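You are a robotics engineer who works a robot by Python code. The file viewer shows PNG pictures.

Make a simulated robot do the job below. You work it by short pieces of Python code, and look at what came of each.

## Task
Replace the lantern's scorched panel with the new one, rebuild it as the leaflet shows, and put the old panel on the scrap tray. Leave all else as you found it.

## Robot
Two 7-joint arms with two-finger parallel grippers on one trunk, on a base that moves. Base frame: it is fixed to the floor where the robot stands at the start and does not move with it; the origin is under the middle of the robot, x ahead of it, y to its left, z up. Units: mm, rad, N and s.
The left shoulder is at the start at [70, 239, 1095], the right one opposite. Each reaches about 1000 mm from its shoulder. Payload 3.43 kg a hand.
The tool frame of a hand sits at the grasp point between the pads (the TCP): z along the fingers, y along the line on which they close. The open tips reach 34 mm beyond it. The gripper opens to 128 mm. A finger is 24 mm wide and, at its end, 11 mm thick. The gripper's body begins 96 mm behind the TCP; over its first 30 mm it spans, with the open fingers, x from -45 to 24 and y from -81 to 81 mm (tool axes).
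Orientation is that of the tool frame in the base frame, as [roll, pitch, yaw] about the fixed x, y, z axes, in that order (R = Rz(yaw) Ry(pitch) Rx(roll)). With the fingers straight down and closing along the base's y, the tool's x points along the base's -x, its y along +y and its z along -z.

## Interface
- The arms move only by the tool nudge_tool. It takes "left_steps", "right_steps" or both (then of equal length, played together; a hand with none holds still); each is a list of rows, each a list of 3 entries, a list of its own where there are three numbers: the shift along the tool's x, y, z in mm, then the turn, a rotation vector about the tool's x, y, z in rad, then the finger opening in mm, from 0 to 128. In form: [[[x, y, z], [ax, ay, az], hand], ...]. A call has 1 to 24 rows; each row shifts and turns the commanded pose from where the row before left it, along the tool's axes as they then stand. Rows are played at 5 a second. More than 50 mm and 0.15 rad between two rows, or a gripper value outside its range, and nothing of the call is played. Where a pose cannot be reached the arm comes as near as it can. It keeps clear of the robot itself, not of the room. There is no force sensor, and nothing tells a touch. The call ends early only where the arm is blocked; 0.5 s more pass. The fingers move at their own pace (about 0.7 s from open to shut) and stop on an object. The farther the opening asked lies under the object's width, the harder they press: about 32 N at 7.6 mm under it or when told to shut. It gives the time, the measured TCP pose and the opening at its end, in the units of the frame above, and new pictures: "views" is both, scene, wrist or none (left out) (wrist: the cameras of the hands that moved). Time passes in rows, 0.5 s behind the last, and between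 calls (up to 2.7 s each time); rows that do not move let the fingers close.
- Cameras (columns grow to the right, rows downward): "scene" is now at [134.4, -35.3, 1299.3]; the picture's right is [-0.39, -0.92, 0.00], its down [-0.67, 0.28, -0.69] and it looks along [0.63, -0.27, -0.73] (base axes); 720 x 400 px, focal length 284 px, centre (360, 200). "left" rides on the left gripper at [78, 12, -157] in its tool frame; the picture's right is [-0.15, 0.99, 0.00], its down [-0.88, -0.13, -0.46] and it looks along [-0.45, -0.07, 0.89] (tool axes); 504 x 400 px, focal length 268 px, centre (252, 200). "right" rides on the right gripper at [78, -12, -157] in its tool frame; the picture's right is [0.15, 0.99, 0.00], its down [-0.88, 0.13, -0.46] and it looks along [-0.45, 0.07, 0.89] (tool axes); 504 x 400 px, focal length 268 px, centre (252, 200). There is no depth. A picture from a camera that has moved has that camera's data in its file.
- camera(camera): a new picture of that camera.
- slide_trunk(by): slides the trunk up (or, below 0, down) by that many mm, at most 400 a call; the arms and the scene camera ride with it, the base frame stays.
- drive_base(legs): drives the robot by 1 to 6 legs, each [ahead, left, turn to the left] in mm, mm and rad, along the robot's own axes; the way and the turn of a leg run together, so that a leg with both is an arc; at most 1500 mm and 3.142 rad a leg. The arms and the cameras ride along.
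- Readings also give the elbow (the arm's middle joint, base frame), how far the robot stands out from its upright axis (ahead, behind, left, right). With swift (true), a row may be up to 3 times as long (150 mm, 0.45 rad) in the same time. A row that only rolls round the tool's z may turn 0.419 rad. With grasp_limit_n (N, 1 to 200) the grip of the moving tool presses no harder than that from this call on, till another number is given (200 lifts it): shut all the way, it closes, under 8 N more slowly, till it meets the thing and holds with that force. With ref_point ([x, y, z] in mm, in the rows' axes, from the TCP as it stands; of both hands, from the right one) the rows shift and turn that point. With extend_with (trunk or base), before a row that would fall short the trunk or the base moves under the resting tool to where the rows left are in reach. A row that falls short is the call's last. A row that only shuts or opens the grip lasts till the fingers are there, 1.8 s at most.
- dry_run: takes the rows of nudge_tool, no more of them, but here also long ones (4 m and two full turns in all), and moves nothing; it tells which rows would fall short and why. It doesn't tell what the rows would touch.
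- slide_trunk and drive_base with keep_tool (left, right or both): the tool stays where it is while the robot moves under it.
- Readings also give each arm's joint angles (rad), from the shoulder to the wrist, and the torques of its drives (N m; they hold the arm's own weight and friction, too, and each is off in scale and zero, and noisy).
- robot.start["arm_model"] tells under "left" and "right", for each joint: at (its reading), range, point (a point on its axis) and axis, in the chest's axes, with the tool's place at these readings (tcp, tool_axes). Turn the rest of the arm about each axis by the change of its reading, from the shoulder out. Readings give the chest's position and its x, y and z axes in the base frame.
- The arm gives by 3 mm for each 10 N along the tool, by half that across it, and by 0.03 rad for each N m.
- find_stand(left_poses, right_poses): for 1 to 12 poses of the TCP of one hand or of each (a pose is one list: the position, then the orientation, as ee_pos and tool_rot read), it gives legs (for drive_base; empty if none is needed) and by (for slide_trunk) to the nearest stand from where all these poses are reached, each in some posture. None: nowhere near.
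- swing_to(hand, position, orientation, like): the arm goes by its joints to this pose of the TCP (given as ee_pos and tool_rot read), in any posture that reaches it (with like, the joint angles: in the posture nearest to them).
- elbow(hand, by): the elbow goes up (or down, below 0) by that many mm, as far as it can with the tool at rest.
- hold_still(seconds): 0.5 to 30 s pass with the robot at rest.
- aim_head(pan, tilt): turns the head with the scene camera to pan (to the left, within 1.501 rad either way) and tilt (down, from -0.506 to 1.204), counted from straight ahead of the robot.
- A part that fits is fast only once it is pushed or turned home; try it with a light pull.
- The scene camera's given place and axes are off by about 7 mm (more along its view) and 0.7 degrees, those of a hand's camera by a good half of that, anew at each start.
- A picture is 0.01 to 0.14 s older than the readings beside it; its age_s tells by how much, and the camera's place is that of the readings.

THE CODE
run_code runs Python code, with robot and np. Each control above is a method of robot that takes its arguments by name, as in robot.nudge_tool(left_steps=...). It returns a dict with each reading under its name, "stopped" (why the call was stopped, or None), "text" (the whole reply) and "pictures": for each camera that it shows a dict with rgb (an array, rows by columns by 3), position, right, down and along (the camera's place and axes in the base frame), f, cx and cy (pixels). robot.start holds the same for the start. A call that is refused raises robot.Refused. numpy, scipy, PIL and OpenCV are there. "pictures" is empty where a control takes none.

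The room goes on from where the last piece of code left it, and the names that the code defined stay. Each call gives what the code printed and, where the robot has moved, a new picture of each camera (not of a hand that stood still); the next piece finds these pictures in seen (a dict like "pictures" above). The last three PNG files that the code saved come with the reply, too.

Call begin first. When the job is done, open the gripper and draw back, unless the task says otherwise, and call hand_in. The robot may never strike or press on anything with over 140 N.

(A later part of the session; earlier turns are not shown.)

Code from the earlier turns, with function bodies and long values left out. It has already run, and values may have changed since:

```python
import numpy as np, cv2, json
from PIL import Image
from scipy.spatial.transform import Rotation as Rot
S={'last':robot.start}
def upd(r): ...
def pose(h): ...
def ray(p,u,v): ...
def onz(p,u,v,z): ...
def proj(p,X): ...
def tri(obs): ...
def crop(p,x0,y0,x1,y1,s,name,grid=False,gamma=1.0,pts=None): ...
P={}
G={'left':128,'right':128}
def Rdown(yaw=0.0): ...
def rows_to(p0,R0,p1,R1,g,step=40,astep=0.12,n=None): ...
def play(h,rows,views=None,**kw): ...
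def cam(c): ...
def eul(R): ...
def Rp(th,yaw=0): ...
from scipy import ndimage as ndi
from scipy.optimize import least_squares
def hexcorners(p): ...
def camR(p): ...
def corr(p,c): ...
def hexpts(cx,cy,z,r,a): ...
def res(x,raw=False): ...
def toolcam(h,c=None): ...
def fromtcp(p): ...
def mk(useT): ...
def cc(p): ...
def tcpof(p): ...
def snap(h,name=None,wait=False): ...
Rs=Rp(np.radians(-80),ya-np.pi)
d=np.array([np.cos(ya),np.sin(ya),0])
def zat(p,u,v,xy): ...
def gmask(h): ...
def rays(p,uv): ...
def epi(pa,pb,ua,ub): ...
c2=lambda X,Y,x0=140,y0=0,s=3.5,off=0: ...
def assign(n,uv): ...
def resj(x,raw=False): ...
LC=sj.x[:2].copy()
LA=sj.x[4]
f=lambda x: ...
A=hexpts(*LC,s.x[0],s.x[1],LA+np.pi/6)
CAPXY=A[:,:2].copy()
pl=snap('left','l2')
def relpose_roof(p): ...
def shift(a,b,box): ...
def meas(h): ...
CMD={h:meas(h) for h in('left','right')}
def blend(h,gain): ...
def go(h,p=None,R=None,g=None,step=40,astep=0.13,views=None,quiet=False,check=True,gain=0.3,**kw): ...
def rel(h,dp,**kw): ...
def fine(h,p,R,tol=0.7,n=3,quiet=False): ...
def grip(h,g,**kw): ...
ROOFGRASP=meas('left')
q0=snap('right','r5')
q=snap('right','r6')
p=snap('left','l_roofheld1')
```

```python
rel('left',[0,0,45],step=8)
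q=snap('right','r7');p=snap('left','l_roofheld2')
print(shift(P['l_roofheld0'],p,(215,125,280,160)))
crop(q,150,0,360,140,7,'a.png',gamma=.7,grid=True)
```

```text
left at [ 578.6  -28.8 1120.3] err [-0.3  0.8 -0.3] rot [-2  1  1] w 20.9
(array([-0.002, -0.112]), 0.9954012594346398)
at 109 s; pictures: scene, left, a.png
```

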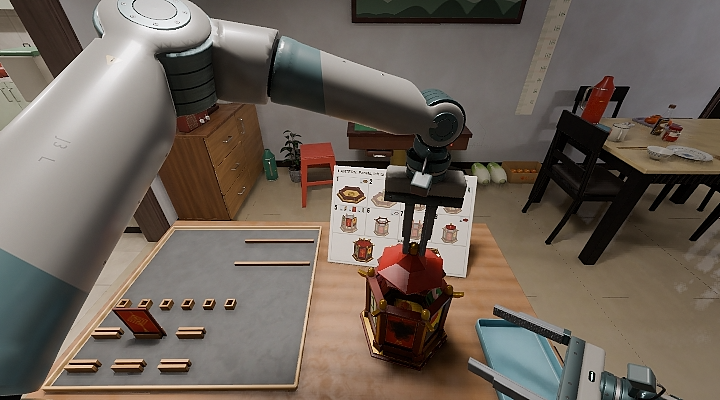

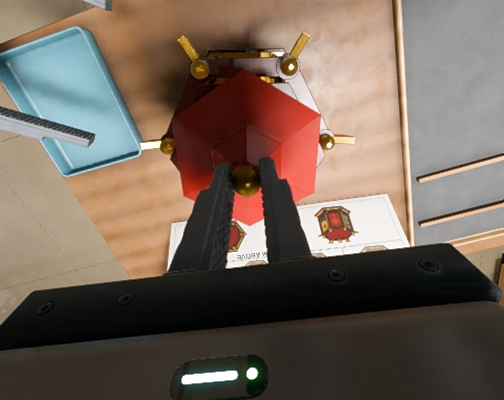

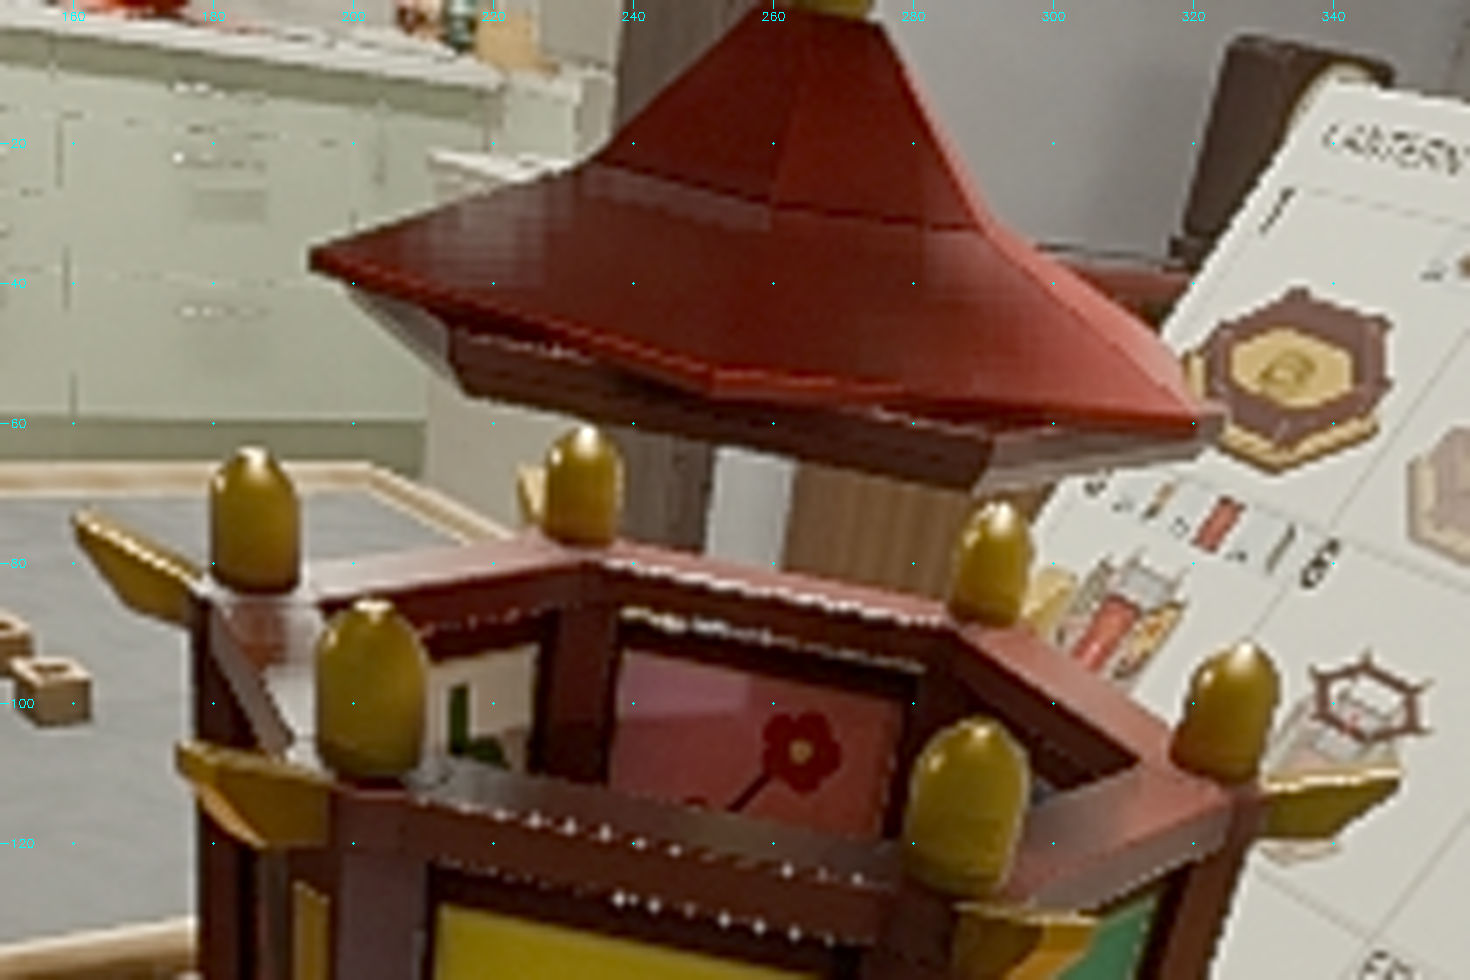

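```python
go('left',[*LC,1135],Rdown(0),step=15)
go('left',[630,322,1135],Rdown(0),step=30)
go('left',[630,322,960],Rdown(0),step=30)
p=snap('left','l5');q=snap('right','r8')
print(S['last']['left_joint angles'])
crop(p,252,0,504,200,5,'a.png',grid=True)
crop(q,20,50,200,160,8,'b.png',grid=10)
crop(P['l2'],230,0,470,210,5,'c.png',grid=10)
```

```text
left at [ 579.8  -28.7 1134.8] err [ 0.4  0.8 -0.2] rot [-6 -3  6] w 20.9
left at [ 628.1  321.7 1132.7] err [-1.9 -0.3 -2.3] rot [-1  1  5] w 20.9
left at [629.5 322.1 957.5] err [-0.5  0.1 -2.5] rot [-1  2  5] w 20.9
[1.822, 0.775, -2.18, 1.665, 1.723, -1.129, 0.805]
at 115 s; pictures: scene, left, a.png, b.png, c.png
```

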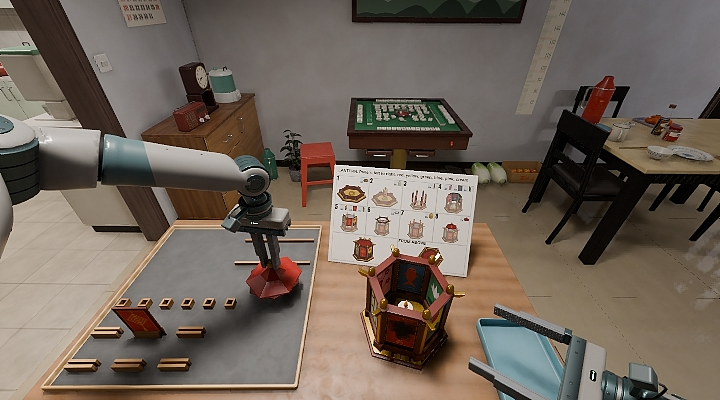

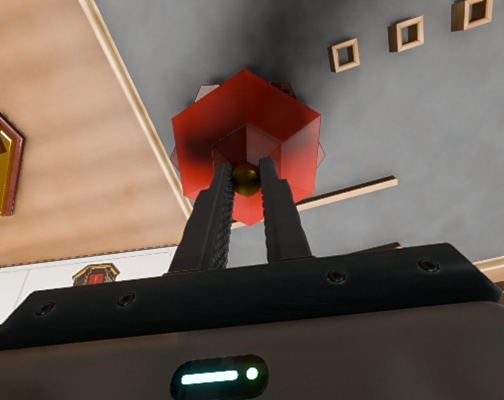

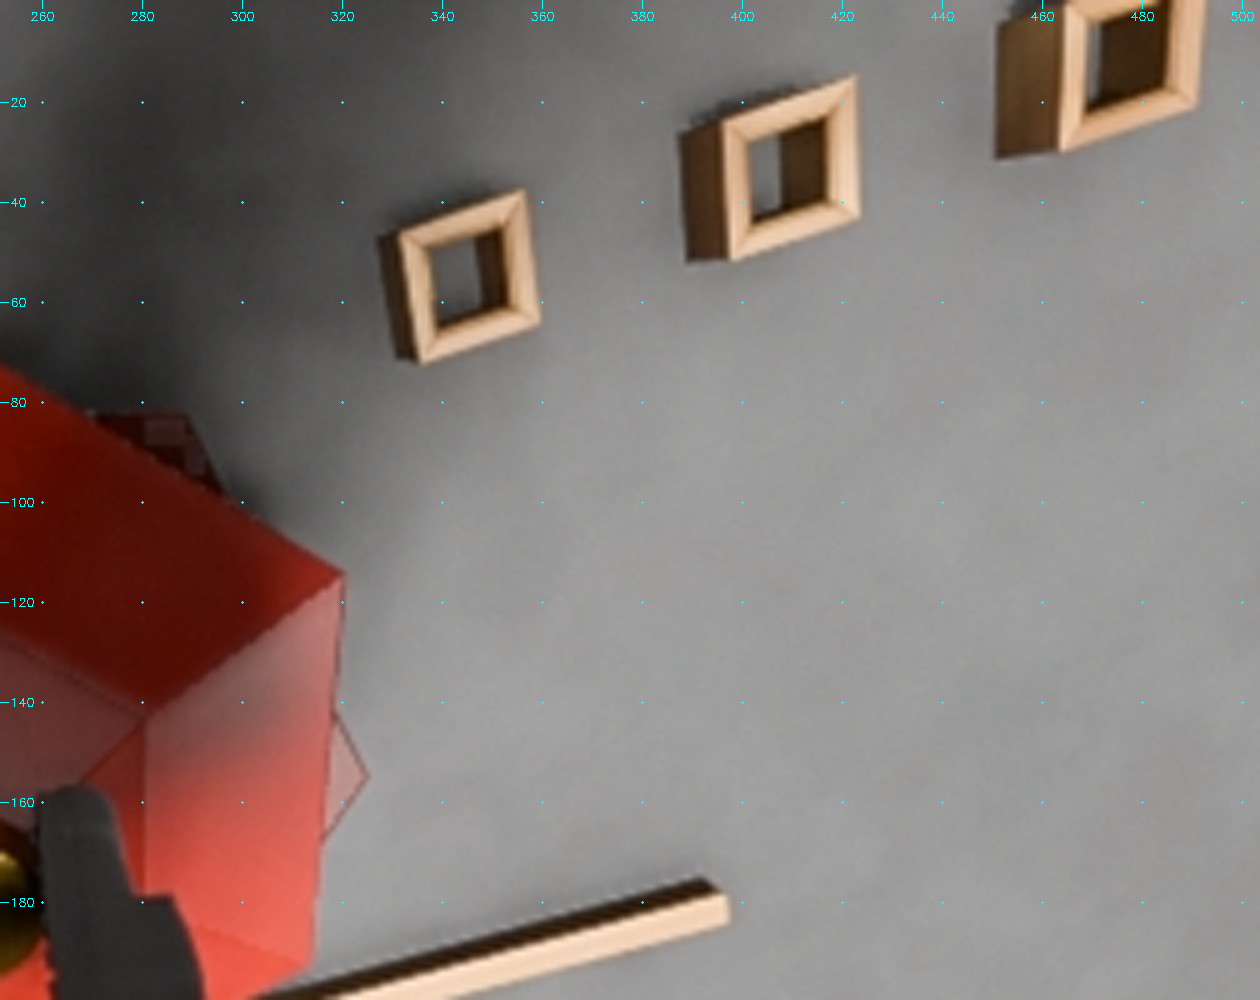

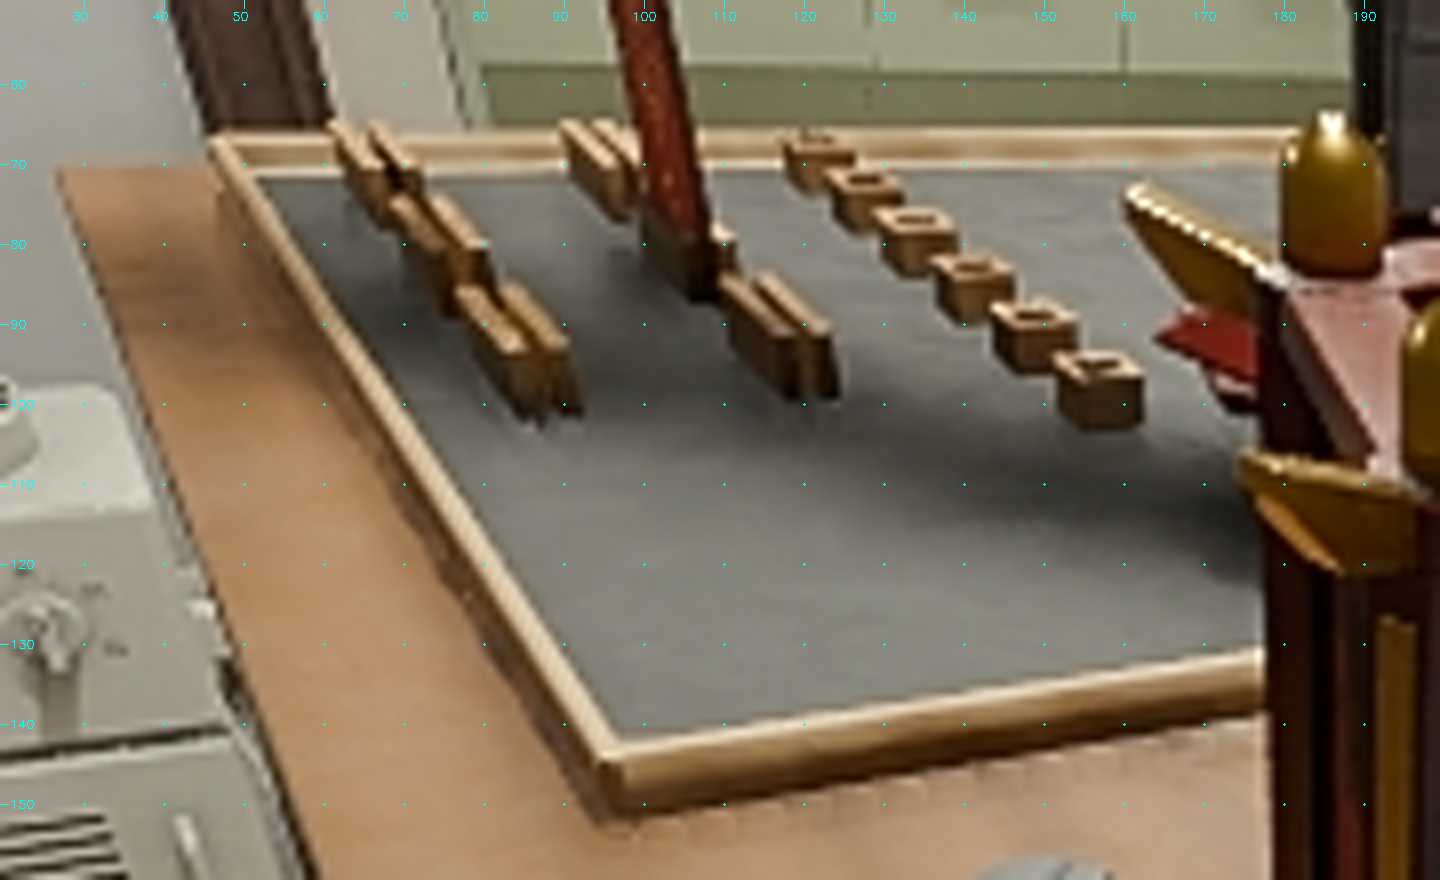

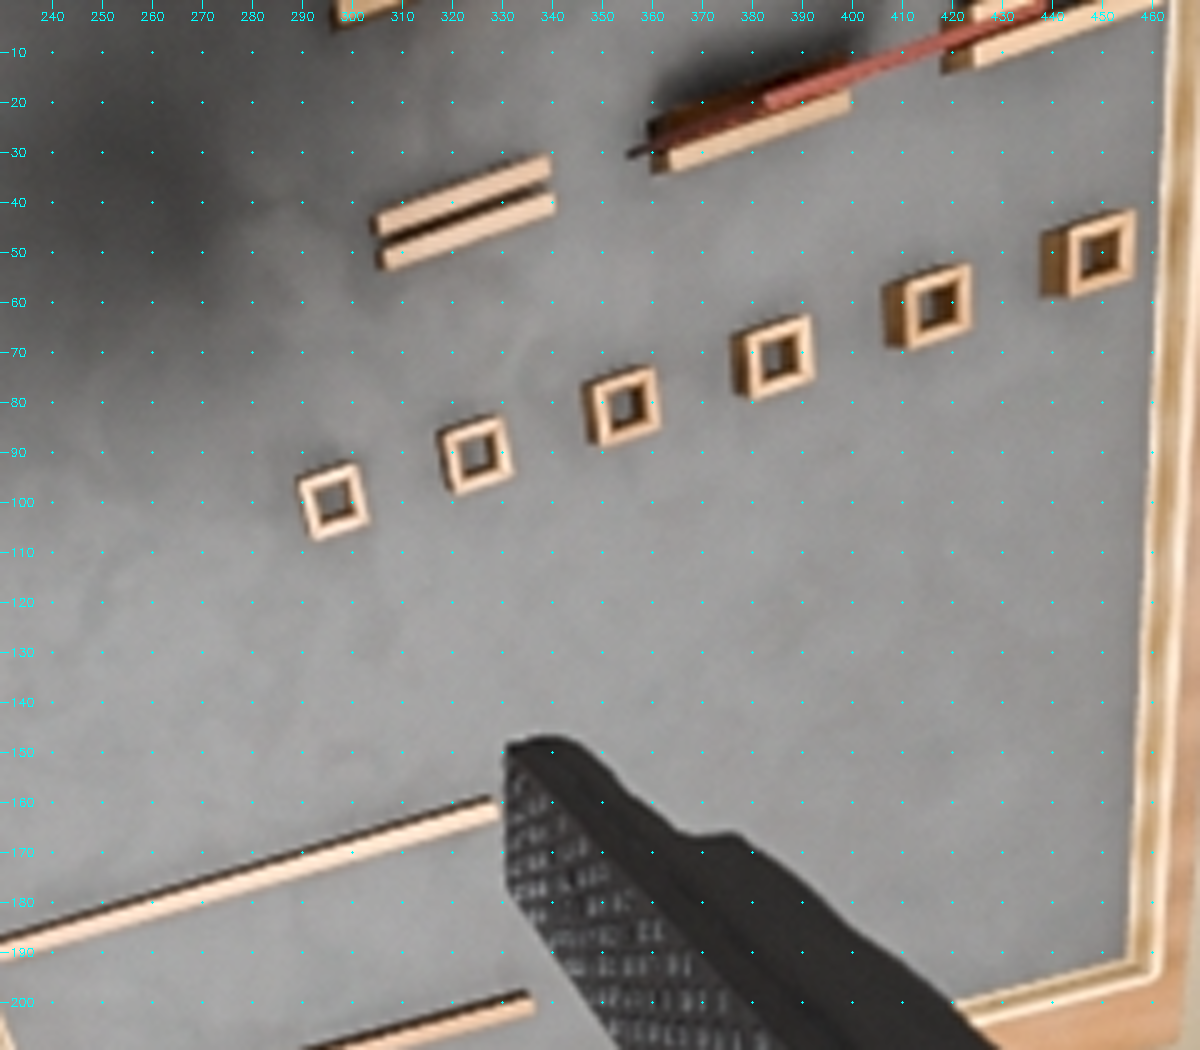

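```python
print(tri([(P['l5'],327,47),(P['r8'],155,103.5)]))
print(tri([(P['l5'],331,71),(P['r8'],162,103)]))
print(tri([(P['l5'],331.5,46.3),(P['r8'],154.7,97.3),(P['l2'],289.5,95.3)]))
print(tri([(P['l5'],335.5,72),(P['r8'],162.3,97),(P['l2'],292.3,107.7)]))
```

```text
(array([551.6  , 408.739, 829.346]), [array([-0.2,  1.2]), array([-0.4, -0. ])])
(array([571.507, 412.799, 828.646]), [array([ 0. , -0.2]), array([0.1, 0. ])])
(array([551.285, 408.595, 845.125]), [array([-0.3,  0.7]), array([-0.7, -0. ]), array([0. , 0.6])])
(array([572.84 , 412.493, 844.411]), [array([-0.2,  1. ]), array([-0.1, -0. ]), array([ 0. , -0.4])])
at 115 s; pictures: none, as the robot has not moved
```

```python
ZM=829
go('left',[630,322,922],Rdown(0),step=10,gain=1)
prev=snap('left')
for i in range(5):
    rel('left',[0,0,-2]);p=snap('left')
    print(CMD['left'][0][2].round(1),shift(prev,p,(330,20,460,70))[0],shift(P['l_roofheld2'],p,(215,125,280,160))[0],S['last']['left_joint torques']);prev=p
```

```text
left at [629.1 321.9 922. ] err [-0.9 -0.1  0. ] rot [ 1  2 -3] w 20.9
left at [629.  322.1 920.2] err [-0.1  0.2  0.2] rot [ 0  1 -1] w 20.9
920.0 [0.603 0.245] [-0.458  6.309] [26.13, -3.27, 11.92, 0.57, 0.43, -0.19, -0.04]
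left at [629.3 321.7 918.8] err [ 0.2 -0.2  0.8] rot [ 0 -1 -1] w 20.9
918.0 [ 1.708 -0.256] [-0.498  6.289] [25.82, -3.98, 11.47, 0.58, 0.42, -0.19, -0.07]
left at [629.4 322.1 915.3] err [ 0.3  0.2 -0.7] rot [ 0 -1 -1] w 20.9
916.0 [ 1.785 -0.532] [-0.47   5.871] [26.49, -3.94, 11.93, 0.55, 0.37, -0.31, -0.09]
left at [630.  321.4 914.7] err [ 0.9 -0.4  0.7] rot [ 0  0 -1] w 20.9
914.0 [ 0.284 -0.022] [-0.478  5.868] [26.17, -2.76, 12.07, 0.19, 0.37, -0.18, -0.09]
left at [629.5 321.1 912.3] err [ 0.4 -0.8  0.3] rot [ 0  1 -1] w 20.9
912.0 [ 1.424 -0.275] [-0.547  6.105] [25.46, -3.29, 11.61, 1.15, 0.58, -0.3, -0.12]
at 119 s; pictures: scene, left
```

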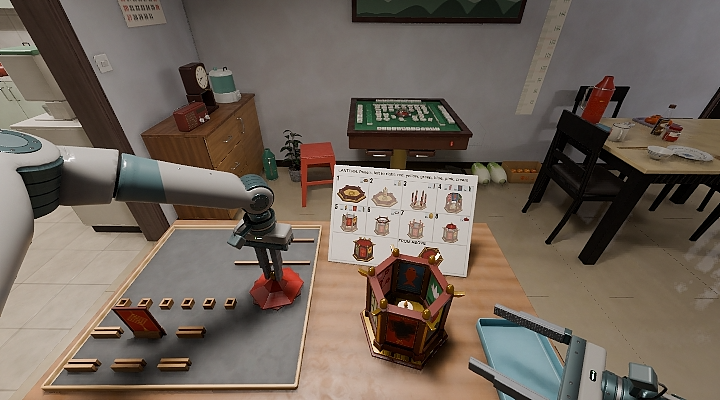

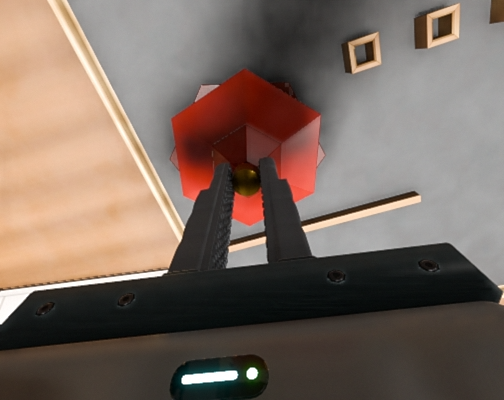

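```python
def fk(h,q=None):
    r=S['last'];m=robot.start['arm_model'][h]
    q=np.array(r[h+'_joint angles'] if q is None else q)
    Rr=np.eye(3);t=np.zeros(3);ax=[];pt=[]
    for i in range(7):
        a=Rr@np.array(m['axis'][i]);a/=np.linalg.norm(a);p=Rr@np.array(m['point'][i])+t
        ax.append(a);pt.append(p)
        Ri=Rot.from_rotvec(a*(q[i]-m['at'][i])).as_matrix()
        Rr=Ri@Rr;t=Ri@(t-p)+p
    tcp=Rr@np.array(m['tcp'])+t
    J=np.array([np.cross(a,tcp-p) for a,p in zip(ax,pt)])/1000
    return tcp,J
def tq(h): return np.array(S['last'][h+'_joint torques'])
def force(h,t0):
    # outside force on the tool, from the change of torques
    tcp,J=fk(h);w=1/np.array([.35,.45,.25,.25,.07,.07,.05])
    return np.linalg.lstsq(J*w[:,None],-(tq(h)-t0)*w,rcond=None)[0]
def fz(h,t0):
    tcp,J=fk(h);w=1/np.array([.35,.45,.25,.25,.07,.07,.05]);j=J[:,2]*w
    return float(j@(-(tq(h)-t0)*w)/(j@j))
print(fk('left')[0]+S['last']['chest position'])
t0=np.array([26.15,-3.5,11.85,0.5,0.4,-0.22,-0.07])
print(force('left',t0),fz('left',t0))
for i in range(4):
    rel('left',[0,0,-1]);print(CMD['left'][0][2].round(1),force('left',t0),fz('left',t0))
    if fz('left',t0)>3:break
p=snap('left');q=snap('right')
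Image.fromarray(np.hstack([crop(P['l_roofheld2'],160,60,340,240,4,None),crop(p,160,60,340,240,4,None)])).save('a.png')
crop(q,120,70,200,140,10,'b.png',grid=10,gamma=.7)
```

```text
[627.527 322.98  917.069]
[0.961 0.409 0.566] 1.1544005108724087
left at [629.6 321.  912.3] err [ 0.5 -0.9  1.2] rot [-2  1 -1] w 20.9
911.0 [0.421 0.731 2.413] 2.4746985412297526
left at [629.5 320.9 912.2] err [ 0.4 -1.   2.2] rot [-2  1 -1] w 20.9
910.0 [-0.913  0.553  5.883] 4.9908190701106125
at 120 s; pictures: scene, a.png, b.png
```

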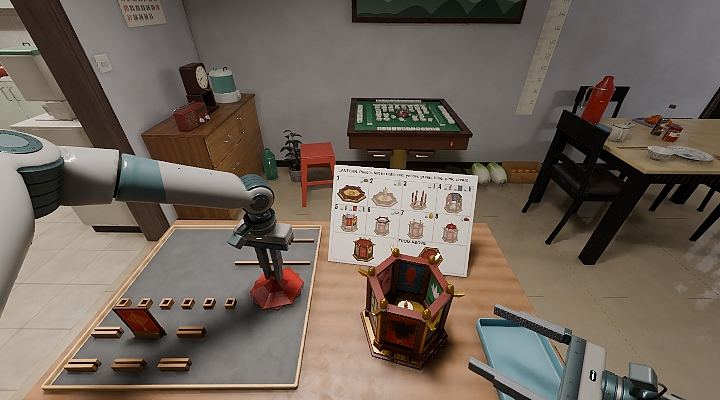

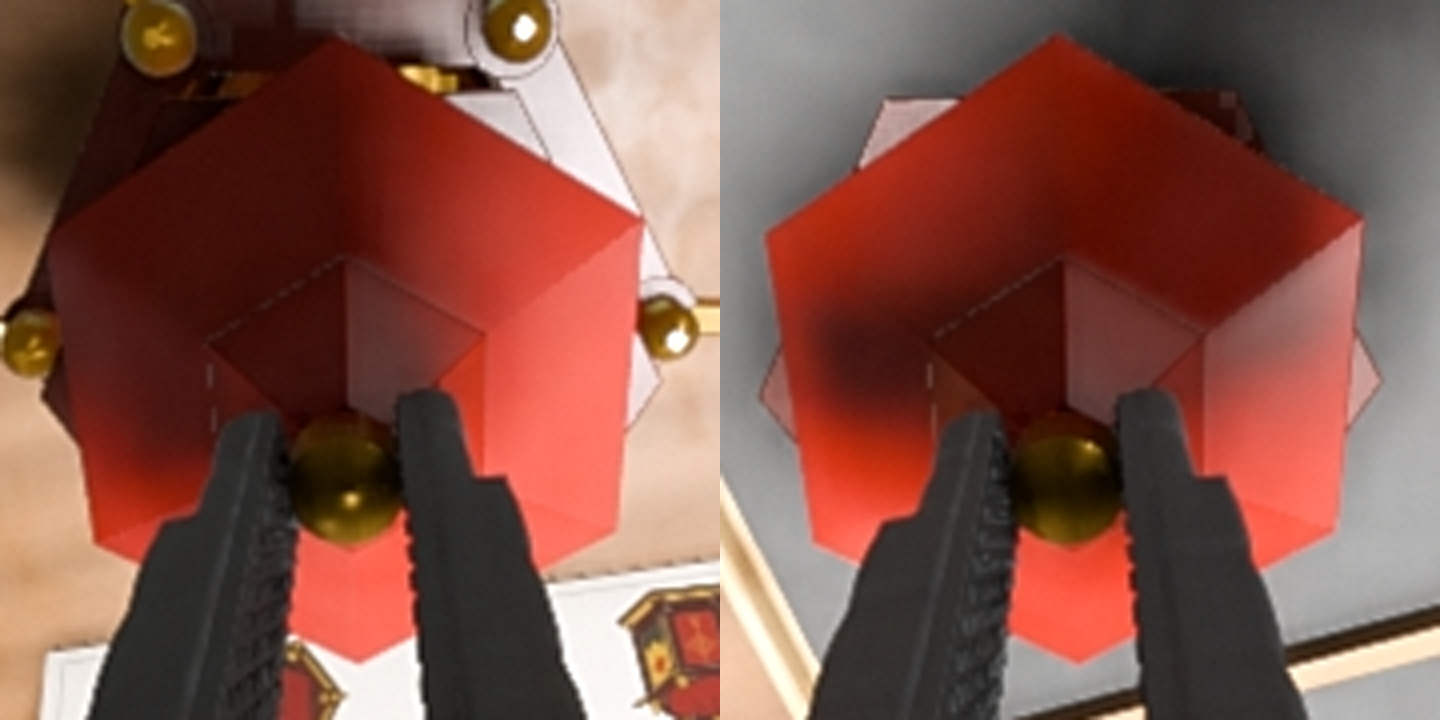

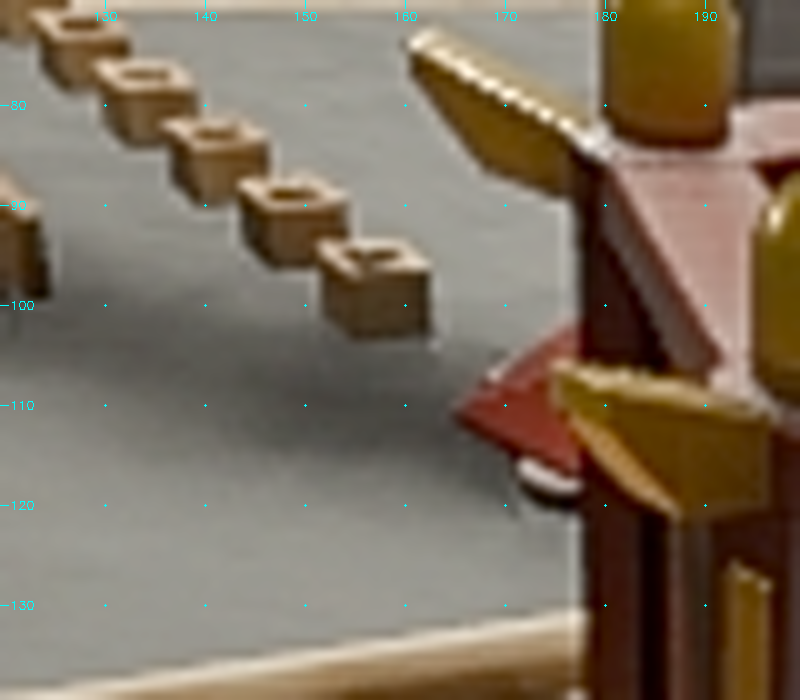

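```python
rel('left',[0,0,1.5])
ROOFPARK=meas('left');print(ROOFPARK[0])
grip('left',44)
P['l_roofpark']=snap('left')
rel('left',[0,0,40],step=10)
go('left',[600,300,1100],Rdown(0),g=34)
CYAW={0:23,3:23,1:83,4:83,2:-37,5:-37}
CR={k:Rdown(np.radians(v)) for k,v in CYAW.items()}
ZC=1025.0
k=3
go('left',[*CAPXY[k],1100],CR[k])
go('left',[*CAPXY[k],1055],CR[k],step=15,gain=1)
p=snap('left','l6')
crop(p,190,100,310,220,8,'a.png',pts=proj(p,[[*CAPXY[k],1009.6],[*CAPXY[k],988]]),gamma=.8)
```

```text
left at [629.5 320.9 912.2] err [ 0.4 -1.   0.7] rot [-2  1 -1] w 20.8
[629.514 320.879 912.188]
left width 44.0 pos [629.3, 321.9, 911.0]
left at [628.1 321.  951.1] err [-1.  -0.9 -0.4] rot [ 0 -8 -2] w 44.0
left at [ 599.8  301.6 1098.9] err [-0.2  1.6 -1.1] rot [-1  0 -5] w 34.3
left at [ 502.8  -62.7 1099.9] err [ 1.3 -0.2 -0.1] rot [-5 -5  1] w 34.3
left at [ 501.1  -62.8 1054.4] err [-0.5 -0.3 -0.6] rot [-3 -5  1] w 34.3
at 128 s; pictures: scene, left, a.png
```

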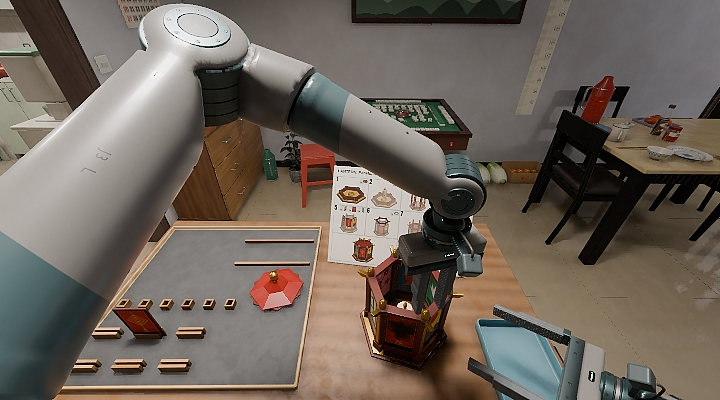

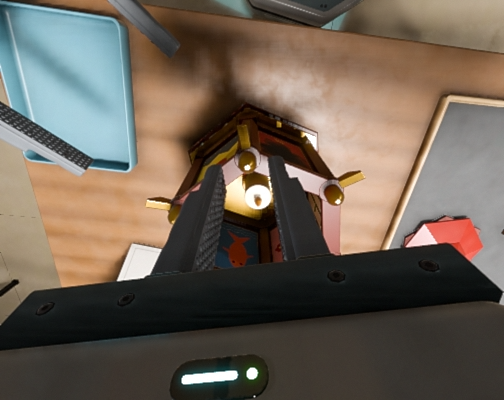

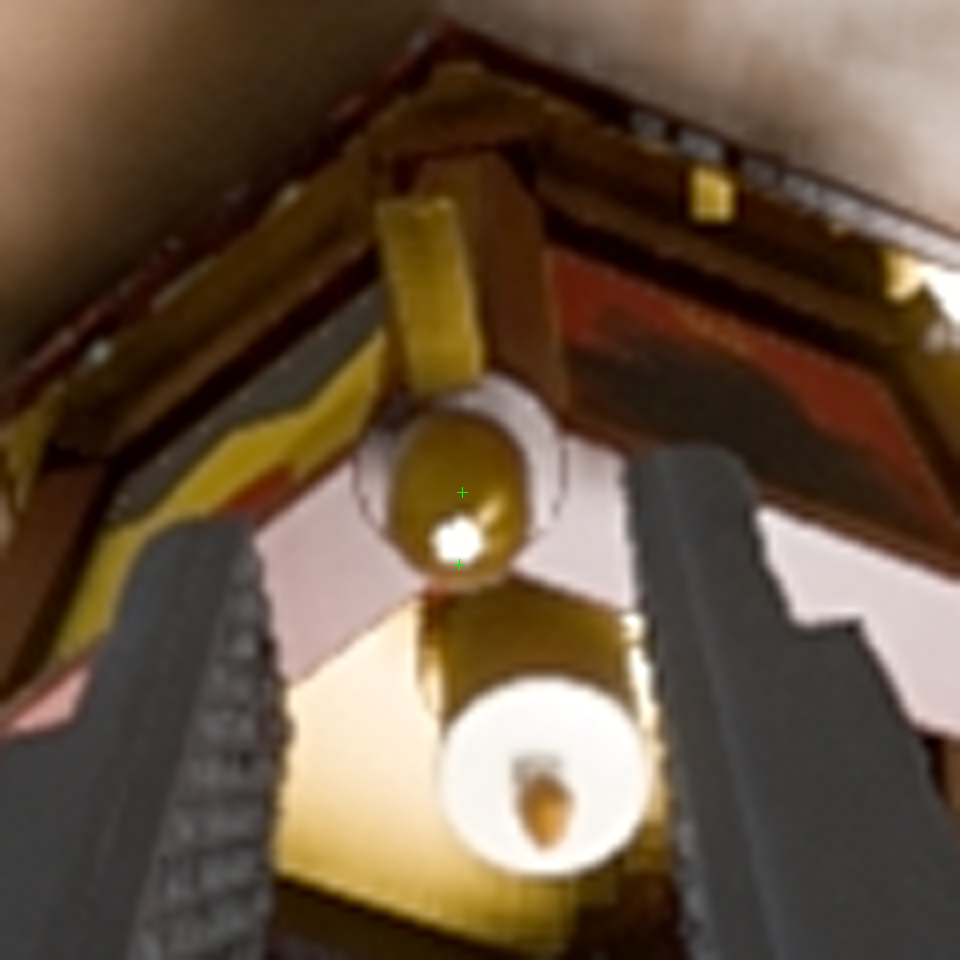

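```python
def ringmodel(cx,cy,z,a,ro,ri,rp=84.5,rb=12):
    O=hexpts(cx,cy,z,ro,a+np.pi/6);I=hexpts(cx,cy,z,ri,a+np.pi/6);Pp=hexpts(cx,cy,z,rp,a+np.pi/6)
    return O,I,Pp
def draw(p,curves,box,s,name=None,gamma=.8,grid=False):
    x0,y0,x1,y1=box
    im=crop(p,x0,y0,x1,y1,s,None,gamma=gamma,grid=grid)
    for c in curves:
        uv=(proj(p,c)-[x0,y0]+.5)*s
        cv2.polylines(im,[np.round(uv*16).astype(np.int32)],False,(0,255,0),1,cv2.LINE_AA,4)
    if name:Image.fromarray(im).save(name)
    return im
def circ(c,r,n=40):
    t=np.linspace(0,2*np.pi,n);return np.array(c)+np.stack([r*np.cos(t),r*np.sin(t),0*t],1)
cl=lambda H:np.vstack([H,H[:1]])
O,I,Pp=ringmodel(*LC,988,LA,95,73)
cur=[cl(O),cl(I)]+[circ(c,11.5) for c in Pp]+[circ(c,7.5) for c in Pp]
Image.fromarray(np.hstack([draw(P['ra7'],cur,(170,0,370,200),4),draw(P['ra5'],cur,(160,0,360,200),4)])).save('a.png')
Image.fromarray(np.hstack([draw(P['l6'],cur,(160,80,360,280),4),draw(P['l4'],cur,(160,30,360,230),4)])).save('b.png')
draw(P['r7'],cur,(150,40,360,180),7,'c.png');
```

```text
at 128 s; pictures: a.png, b.png, c.png
```

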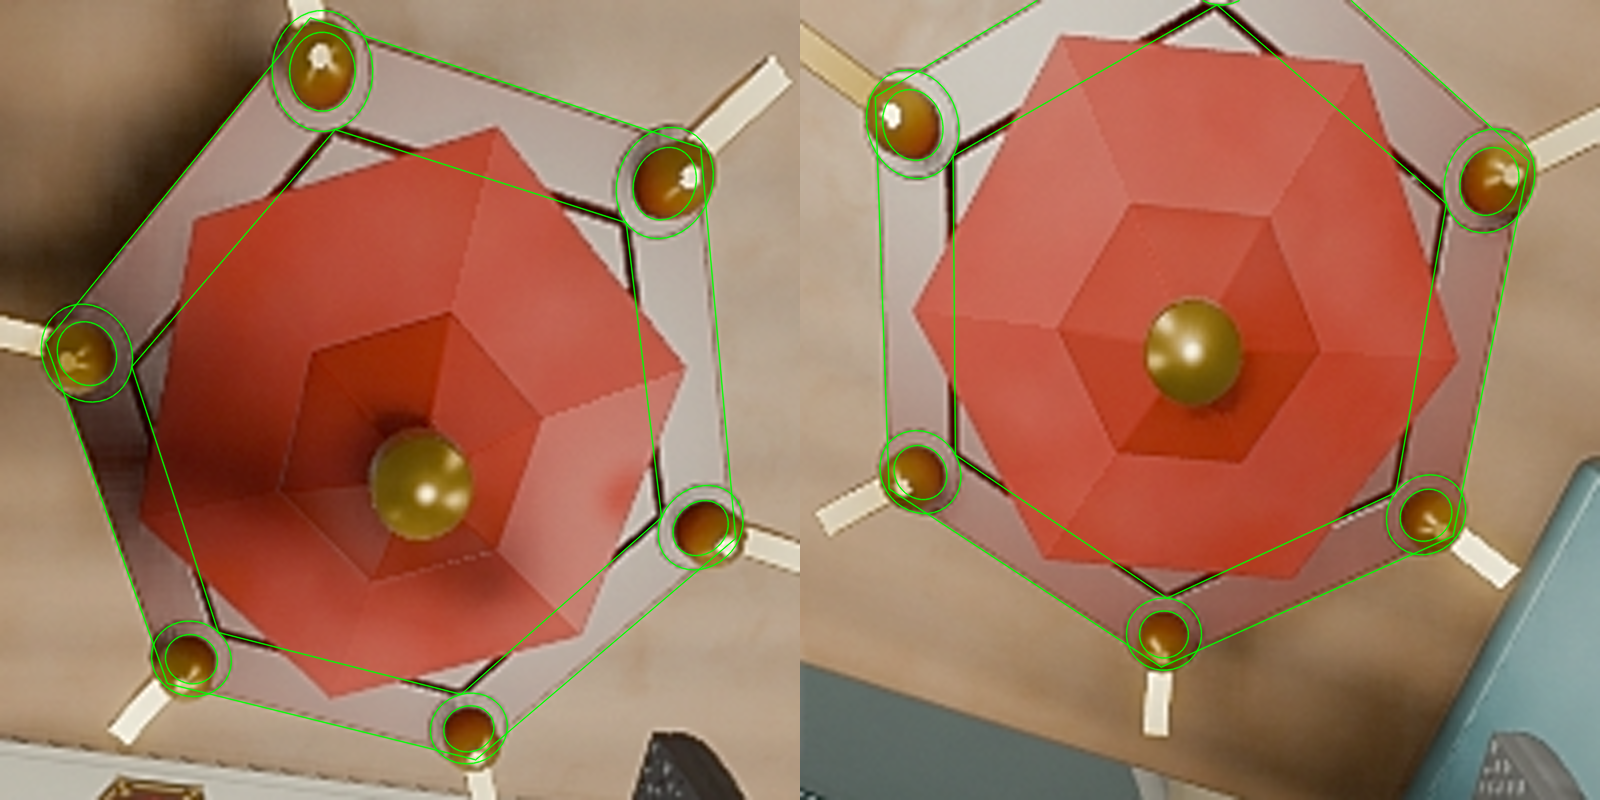

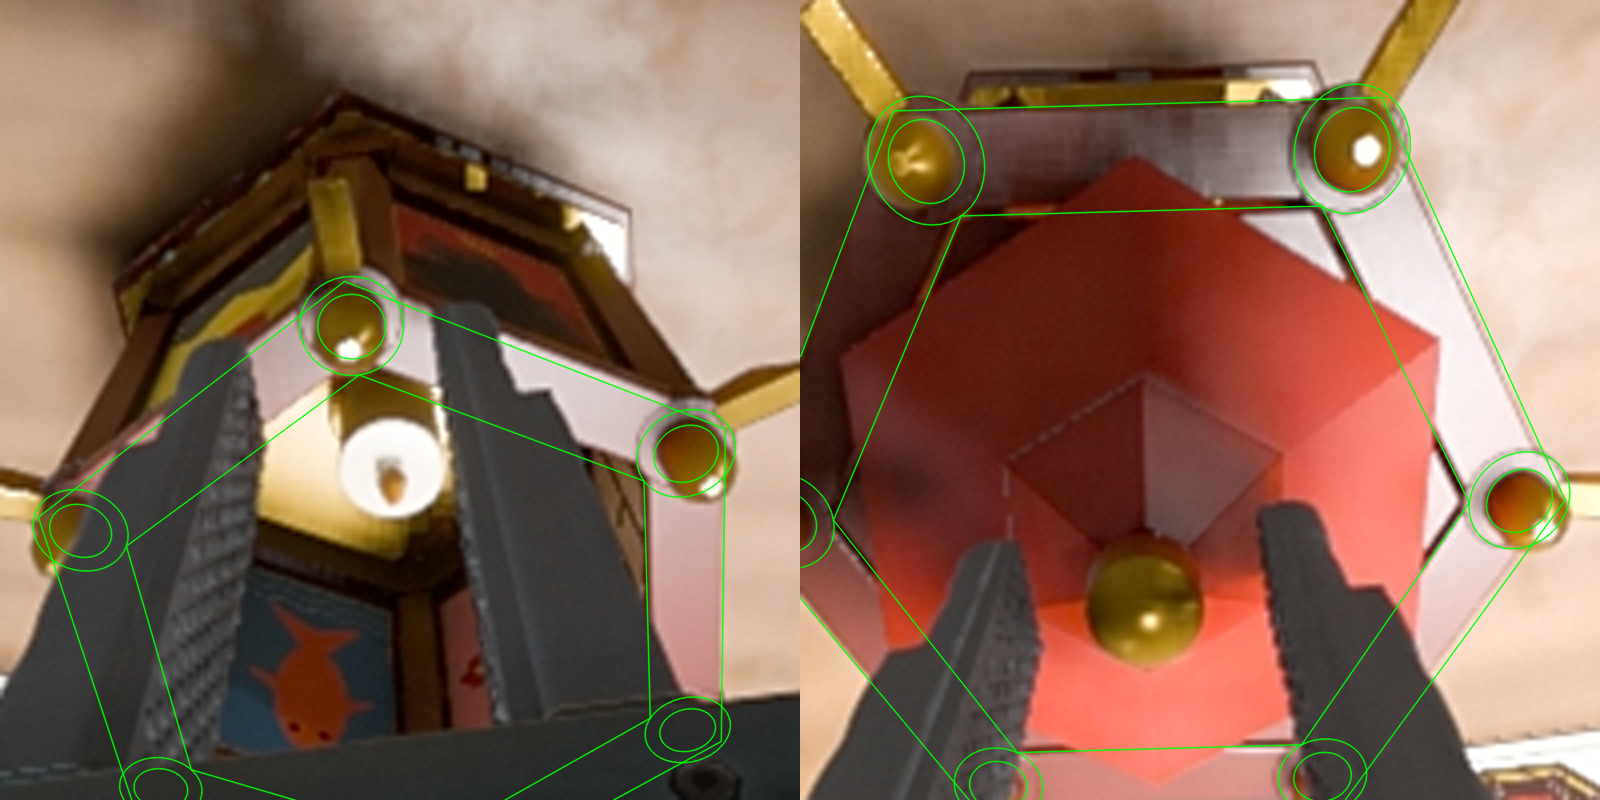

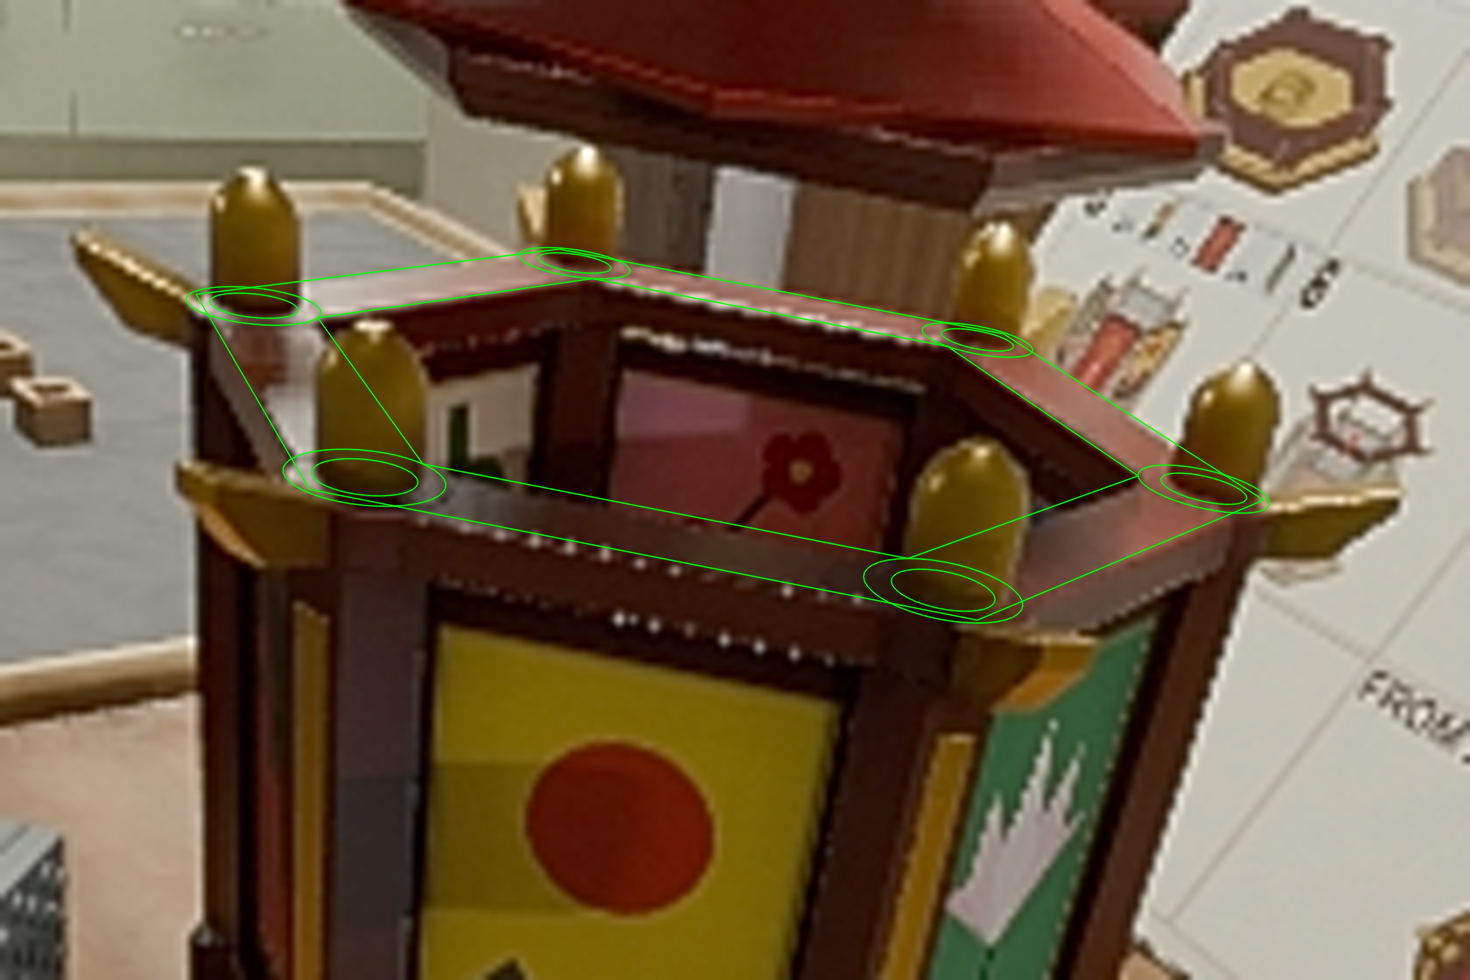

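```python
def fingermask(h,w):
    tc=toolcam(h);m=np.full((400,504),255,np.uint8)
    for sg in(-1,1):
        for (xa,ya,yb,z0,z1) in((13.5,-0.5,13.5,-20,35),(15,-0.5,25,-100,0)):
            B=np.array([[x,sg*(w/2+y),z] for x in(-xa,xa) for y in(ya,yb) for z in(z0,z1)])
            cv2.fillConvexPoly(m,cv2.convexHull(np.round(proj(tc,B)).astype(np.int32)),0)
    poly=[(0,262),(504,320),(504,400),(0,400)] if h=='right' else [(0,290),(504,232),(504,400),(0,400)]
    cv2.fillPoly(m,[np.array(poly)],0)
    return cv2.erode(m,np.ones((3,3),np.uint8))>0
def seg(A,B,n,a=0.,b=1.):
    s=np.linspace(a,b,n)[:,None];X=A+(B-A)*s;return X,np.tile((B-A)/np.linalg.norm(B-A),(n,1))
def arc(c,r,a0,a1,n):
    t=np.linspace(a0,a1,n);return np.array(c)+np.stack([r*np.cos(t),r*np.sin(t),0*t],1),np.stack([-np.sin(t),np.cos(t),0*t],1)
def cat(L): return np.vstack([a for a,b in L]),np.vstack([b for a,b in L])
def findedges(p,X,Tn,search,mask=None,minstr=4):
    uv=proj(p,X);t=proj(p,X+Tn*0.5)-uv;t/=np.linalg.norm(t,axis=1)[:,None];n=np.stack([t[:,1],-t[:,0]],1)
    im=np.sqrt(p['rgb'].astype(np.float32)/255)*255
    ds=np.arange(-search-.5,search+.51,0.25)
    Q=uv[:,None]+ds[None,:,None]*n[:,None]
    prof=0
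    for o in(-1,0,1):
        Q2=Q+o*t[:,None]
        prof=prof+np.stack([ndi.map_coordinates(im[...,c],[Q2[...,1],Q2[...,0]],order=1,mode='nearest') for c in range(3)],-1)/3
    g=np.linalg.norm(prof[:,4:]-prof[:,:-4],axis=2);dd=ds[2:-2]
    k=g.argmax(1);st=g.max(1)
    w=np.clip(g-0.6*st[:,None],0,None)*(np.abs(dd[None]-dd[k][:,None])<1.3);off=(w*dd).sum(1)/(w.sum(1)+1e-9)
    ok=(st>minstr)&(k>0)&(k<len(dd)-1)&(Q[...,0].min(1)>1)&(Q[...,0].max(1)<502)&(Q[...,1].min(1)>1)&(Q[...,1].max(1)<398)
    if mask is not None:
        ok&=mask[np.clip(np.round(Q[...,1]).astype(int),0,399),np.clip(np.round(Q[...,0]).astype(int),0,503)].all(1)
    return uv+off[:,None]*n,n,ok,st
def edgefit(ps,model,x0,masks=None,searches=(4,2.5,1.5),prior=None,minstr=6):
    x=np.array(x0,float)
    if isinstance(ps,dict):ps=[ps];masks=[masks]
    for sr in searches:
        E=[findedges(p,*model(x,i),sr,None if masks is None else masks[i],minstr) for i,p in enumerate(ps)]
        def f(x):
            r=[(((proj(p,model(x,i)[0])-e[0])*e[1]).sum(1)*np.minimum(e[3]/25,1)**.5)[e[2]] for i,(p,e) in enumerate(zip(ps,E))]
            if prior is not None:r.append(prior(x))
            return np.concatenate(r)
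        s=least_squares(f,x,loss='soft_l1',f_scale=0.3,x_scale='jac');x=s.x
    return x,float(np.median(np.abs(s.fun))),E
def ringedges(cx,cy,z,a,ro=94.6,ri=73.8):
    O,I,Pp=ringmodel(cx,cy,z,a,ro,ri);L=[]
    for i in range(6):
        L.append(seg(O[i],O[(i+1)%6],20,.2,.8));L.append(seg(I[i],I[(i+1)%6],20,.12,.88))
    return cat(L)
def showfit(p,E,box,s,name=None,curves=()):
    im=draw(p,curves,box,s)
    for u,v in E[0][E[2]]: cv2.circle(im,(int((u-box[0]+.5)*s),int((v-box[1]+.5)*s)),1,(0,255,255),-1)
    if name:Image.fromarray(im).save(name)
    return im
p=P['l6'];mk_=fingermask('left',34)
x,e,E=edgefit(p,lambda x,i:ringedges(x[0],x[1],987.5,LA,x[2],x[3]),[*LC,94.6,73.8],mk_);print(x,e,E[0][2].sum())
O,I,Pp=ringmodel(x[0],x[1],987.5,LA,x[2],x[3],84.2)
showfit(p,E[0],(160,100,360,280),6,'a.png',[circ(c,11.5) for c in Pp]+[circ(c,7.5) for c in Pp])
print(p['raw']['tcp'],p['raw']['tcpr'])
```

```text
[571.902 -32.612  88.574  68.607] 0.057314966465577724 12
[ 500.509  -63.003 1055.237] [ 501.6  -62.5 1053.5]
at 128 s; pictures: a.png
```

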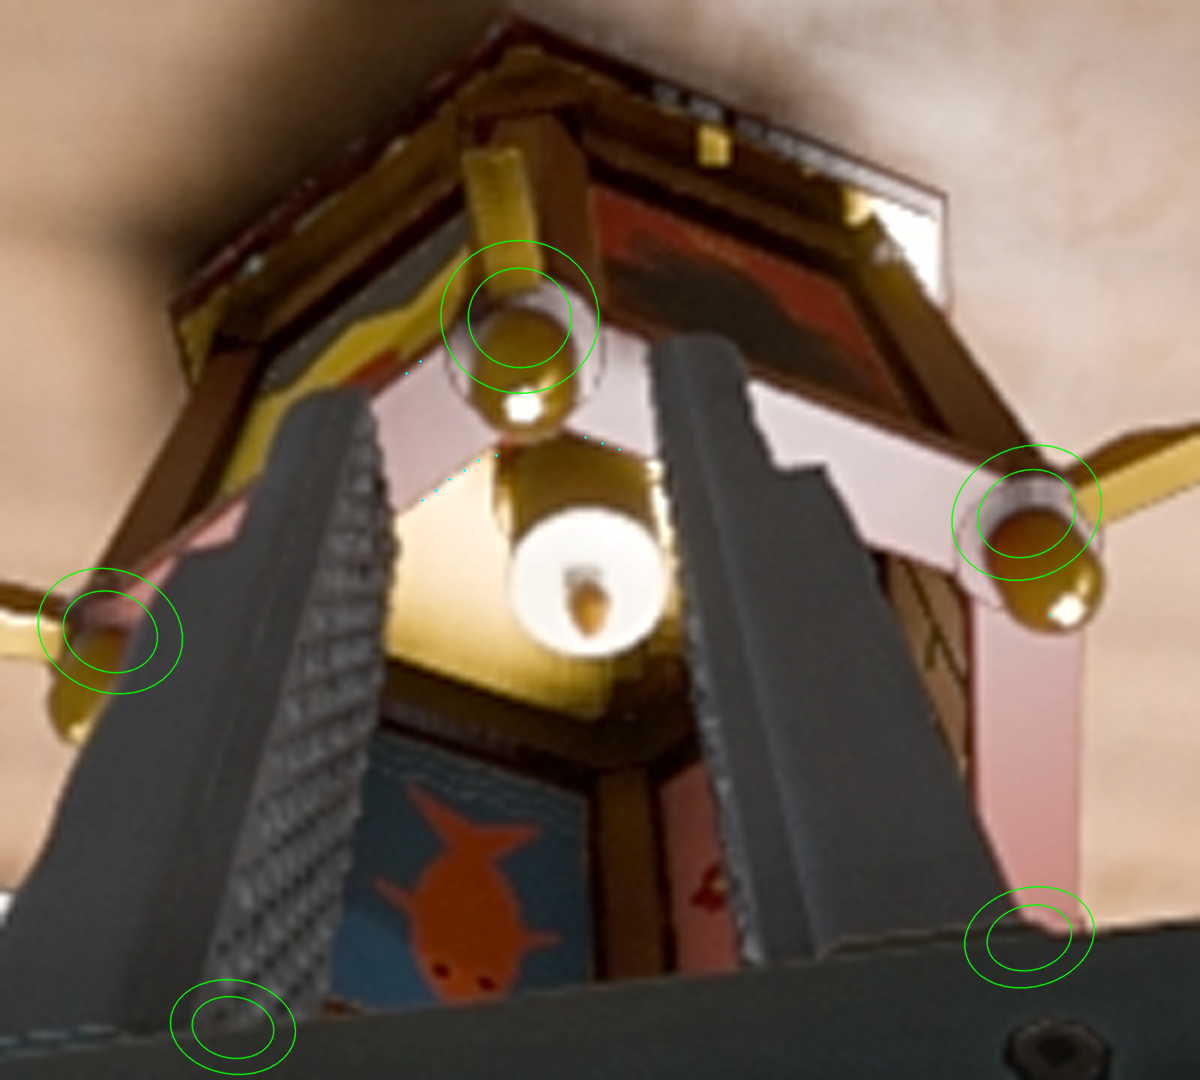

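```python
def fingermask(h,w):
    tc=toolcam(h);m=np.full((400,504),255,np.uint8)
    for sg in(-1,1):
        for (xa,ya,yb,z0,z1) in((12,0.5,12,-20,34),(12.5,0.5,18,-96,-3)):
            B=np.array([[x,sg*(w/2+y),z] for x in(-xa,xa) for y in(ya,yb) for z in(z0,z1)])
            cv2.fillConvexPoly(m,cv2.convexHull(np.round(proj(tc,B)).astype(np.int32)),0)
    poly=[(0,262),(504,320),(504,400),(0,400)] if h=='right' else [(0,290),(504,232),(504,400),(0,400)]
    cv2.fillPoly(m,[np.array(poly)],0)
    return cv2.erode(m,np.ones((3,3),np.uint8))>0
def atpose(p,h,t,R):
    q=dict(p);tc=toolcam(h)
    q['position']=t+R@tc['position']
    for k_ in('right','down','along'):q[k_]=R@tc[k_]
    q['tcp'],q['R']=t,R
    return q
def snap(h,name=None):
    p=cam(h);p['hand']=h;t,R=tcpof(p);t2,R2=pose(h)
    q=atpose(p,h,(t+t2)/2,Rot.from_matrix([R,R2]).mean().as_matrix());q['w']=S['last'][h+'_gripper_width']
    if name:P[name]=q
    return q
p=snap('left','l6');mk_=fingermask('left',34)
im=p['rgb'].copy();im[~mk_,1]=120;crop(im,120,100,400,300,4,'b.png')
names=['ra1','ra4','ra5','ra6','ra7','la1','la3','la4','la6']
def outer(x,i):
    O,I,Pp=ringmodel(x[0],x[1],x[2],x[3],x[4],74);return cat([seg(O[i],O[(i+1)%6],20,.2,.8) for i in range(6)])
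x,e,E=edgefit([P[n] for n in names],outer,[*LC,987.5,LA,94.6],[fingermask(P[n]['hand'],128) for n in names],searches=(2,1.5));print(x,e)
x,e,E=edgefit(p,lambda x,i:ringedges(x[0],x[1],987.5,LA,x[2],x[3]),[*LC,94.6,73.8],mk_,searches=(3,2,1.5));print(x,e,E[0][2].sum())
O,I,Pp=ringmodel(x[0],x[1],987.5,LA,x[2],x[3],84.2)
showfit(p,E[0],(160,100,360,280),6,'a.png',[circ(c,11.5) for c in Pp]+[circ(c,7.5) for c in Pp]);
```

```text
[579.349 -29.854 986.6    -0.123  94.58 ] 0.2855683110899053
[577.076 -30.185  94.206  74.084] 0.08820271687667486 46
at 128 s; pictures: b.png, a.png
```

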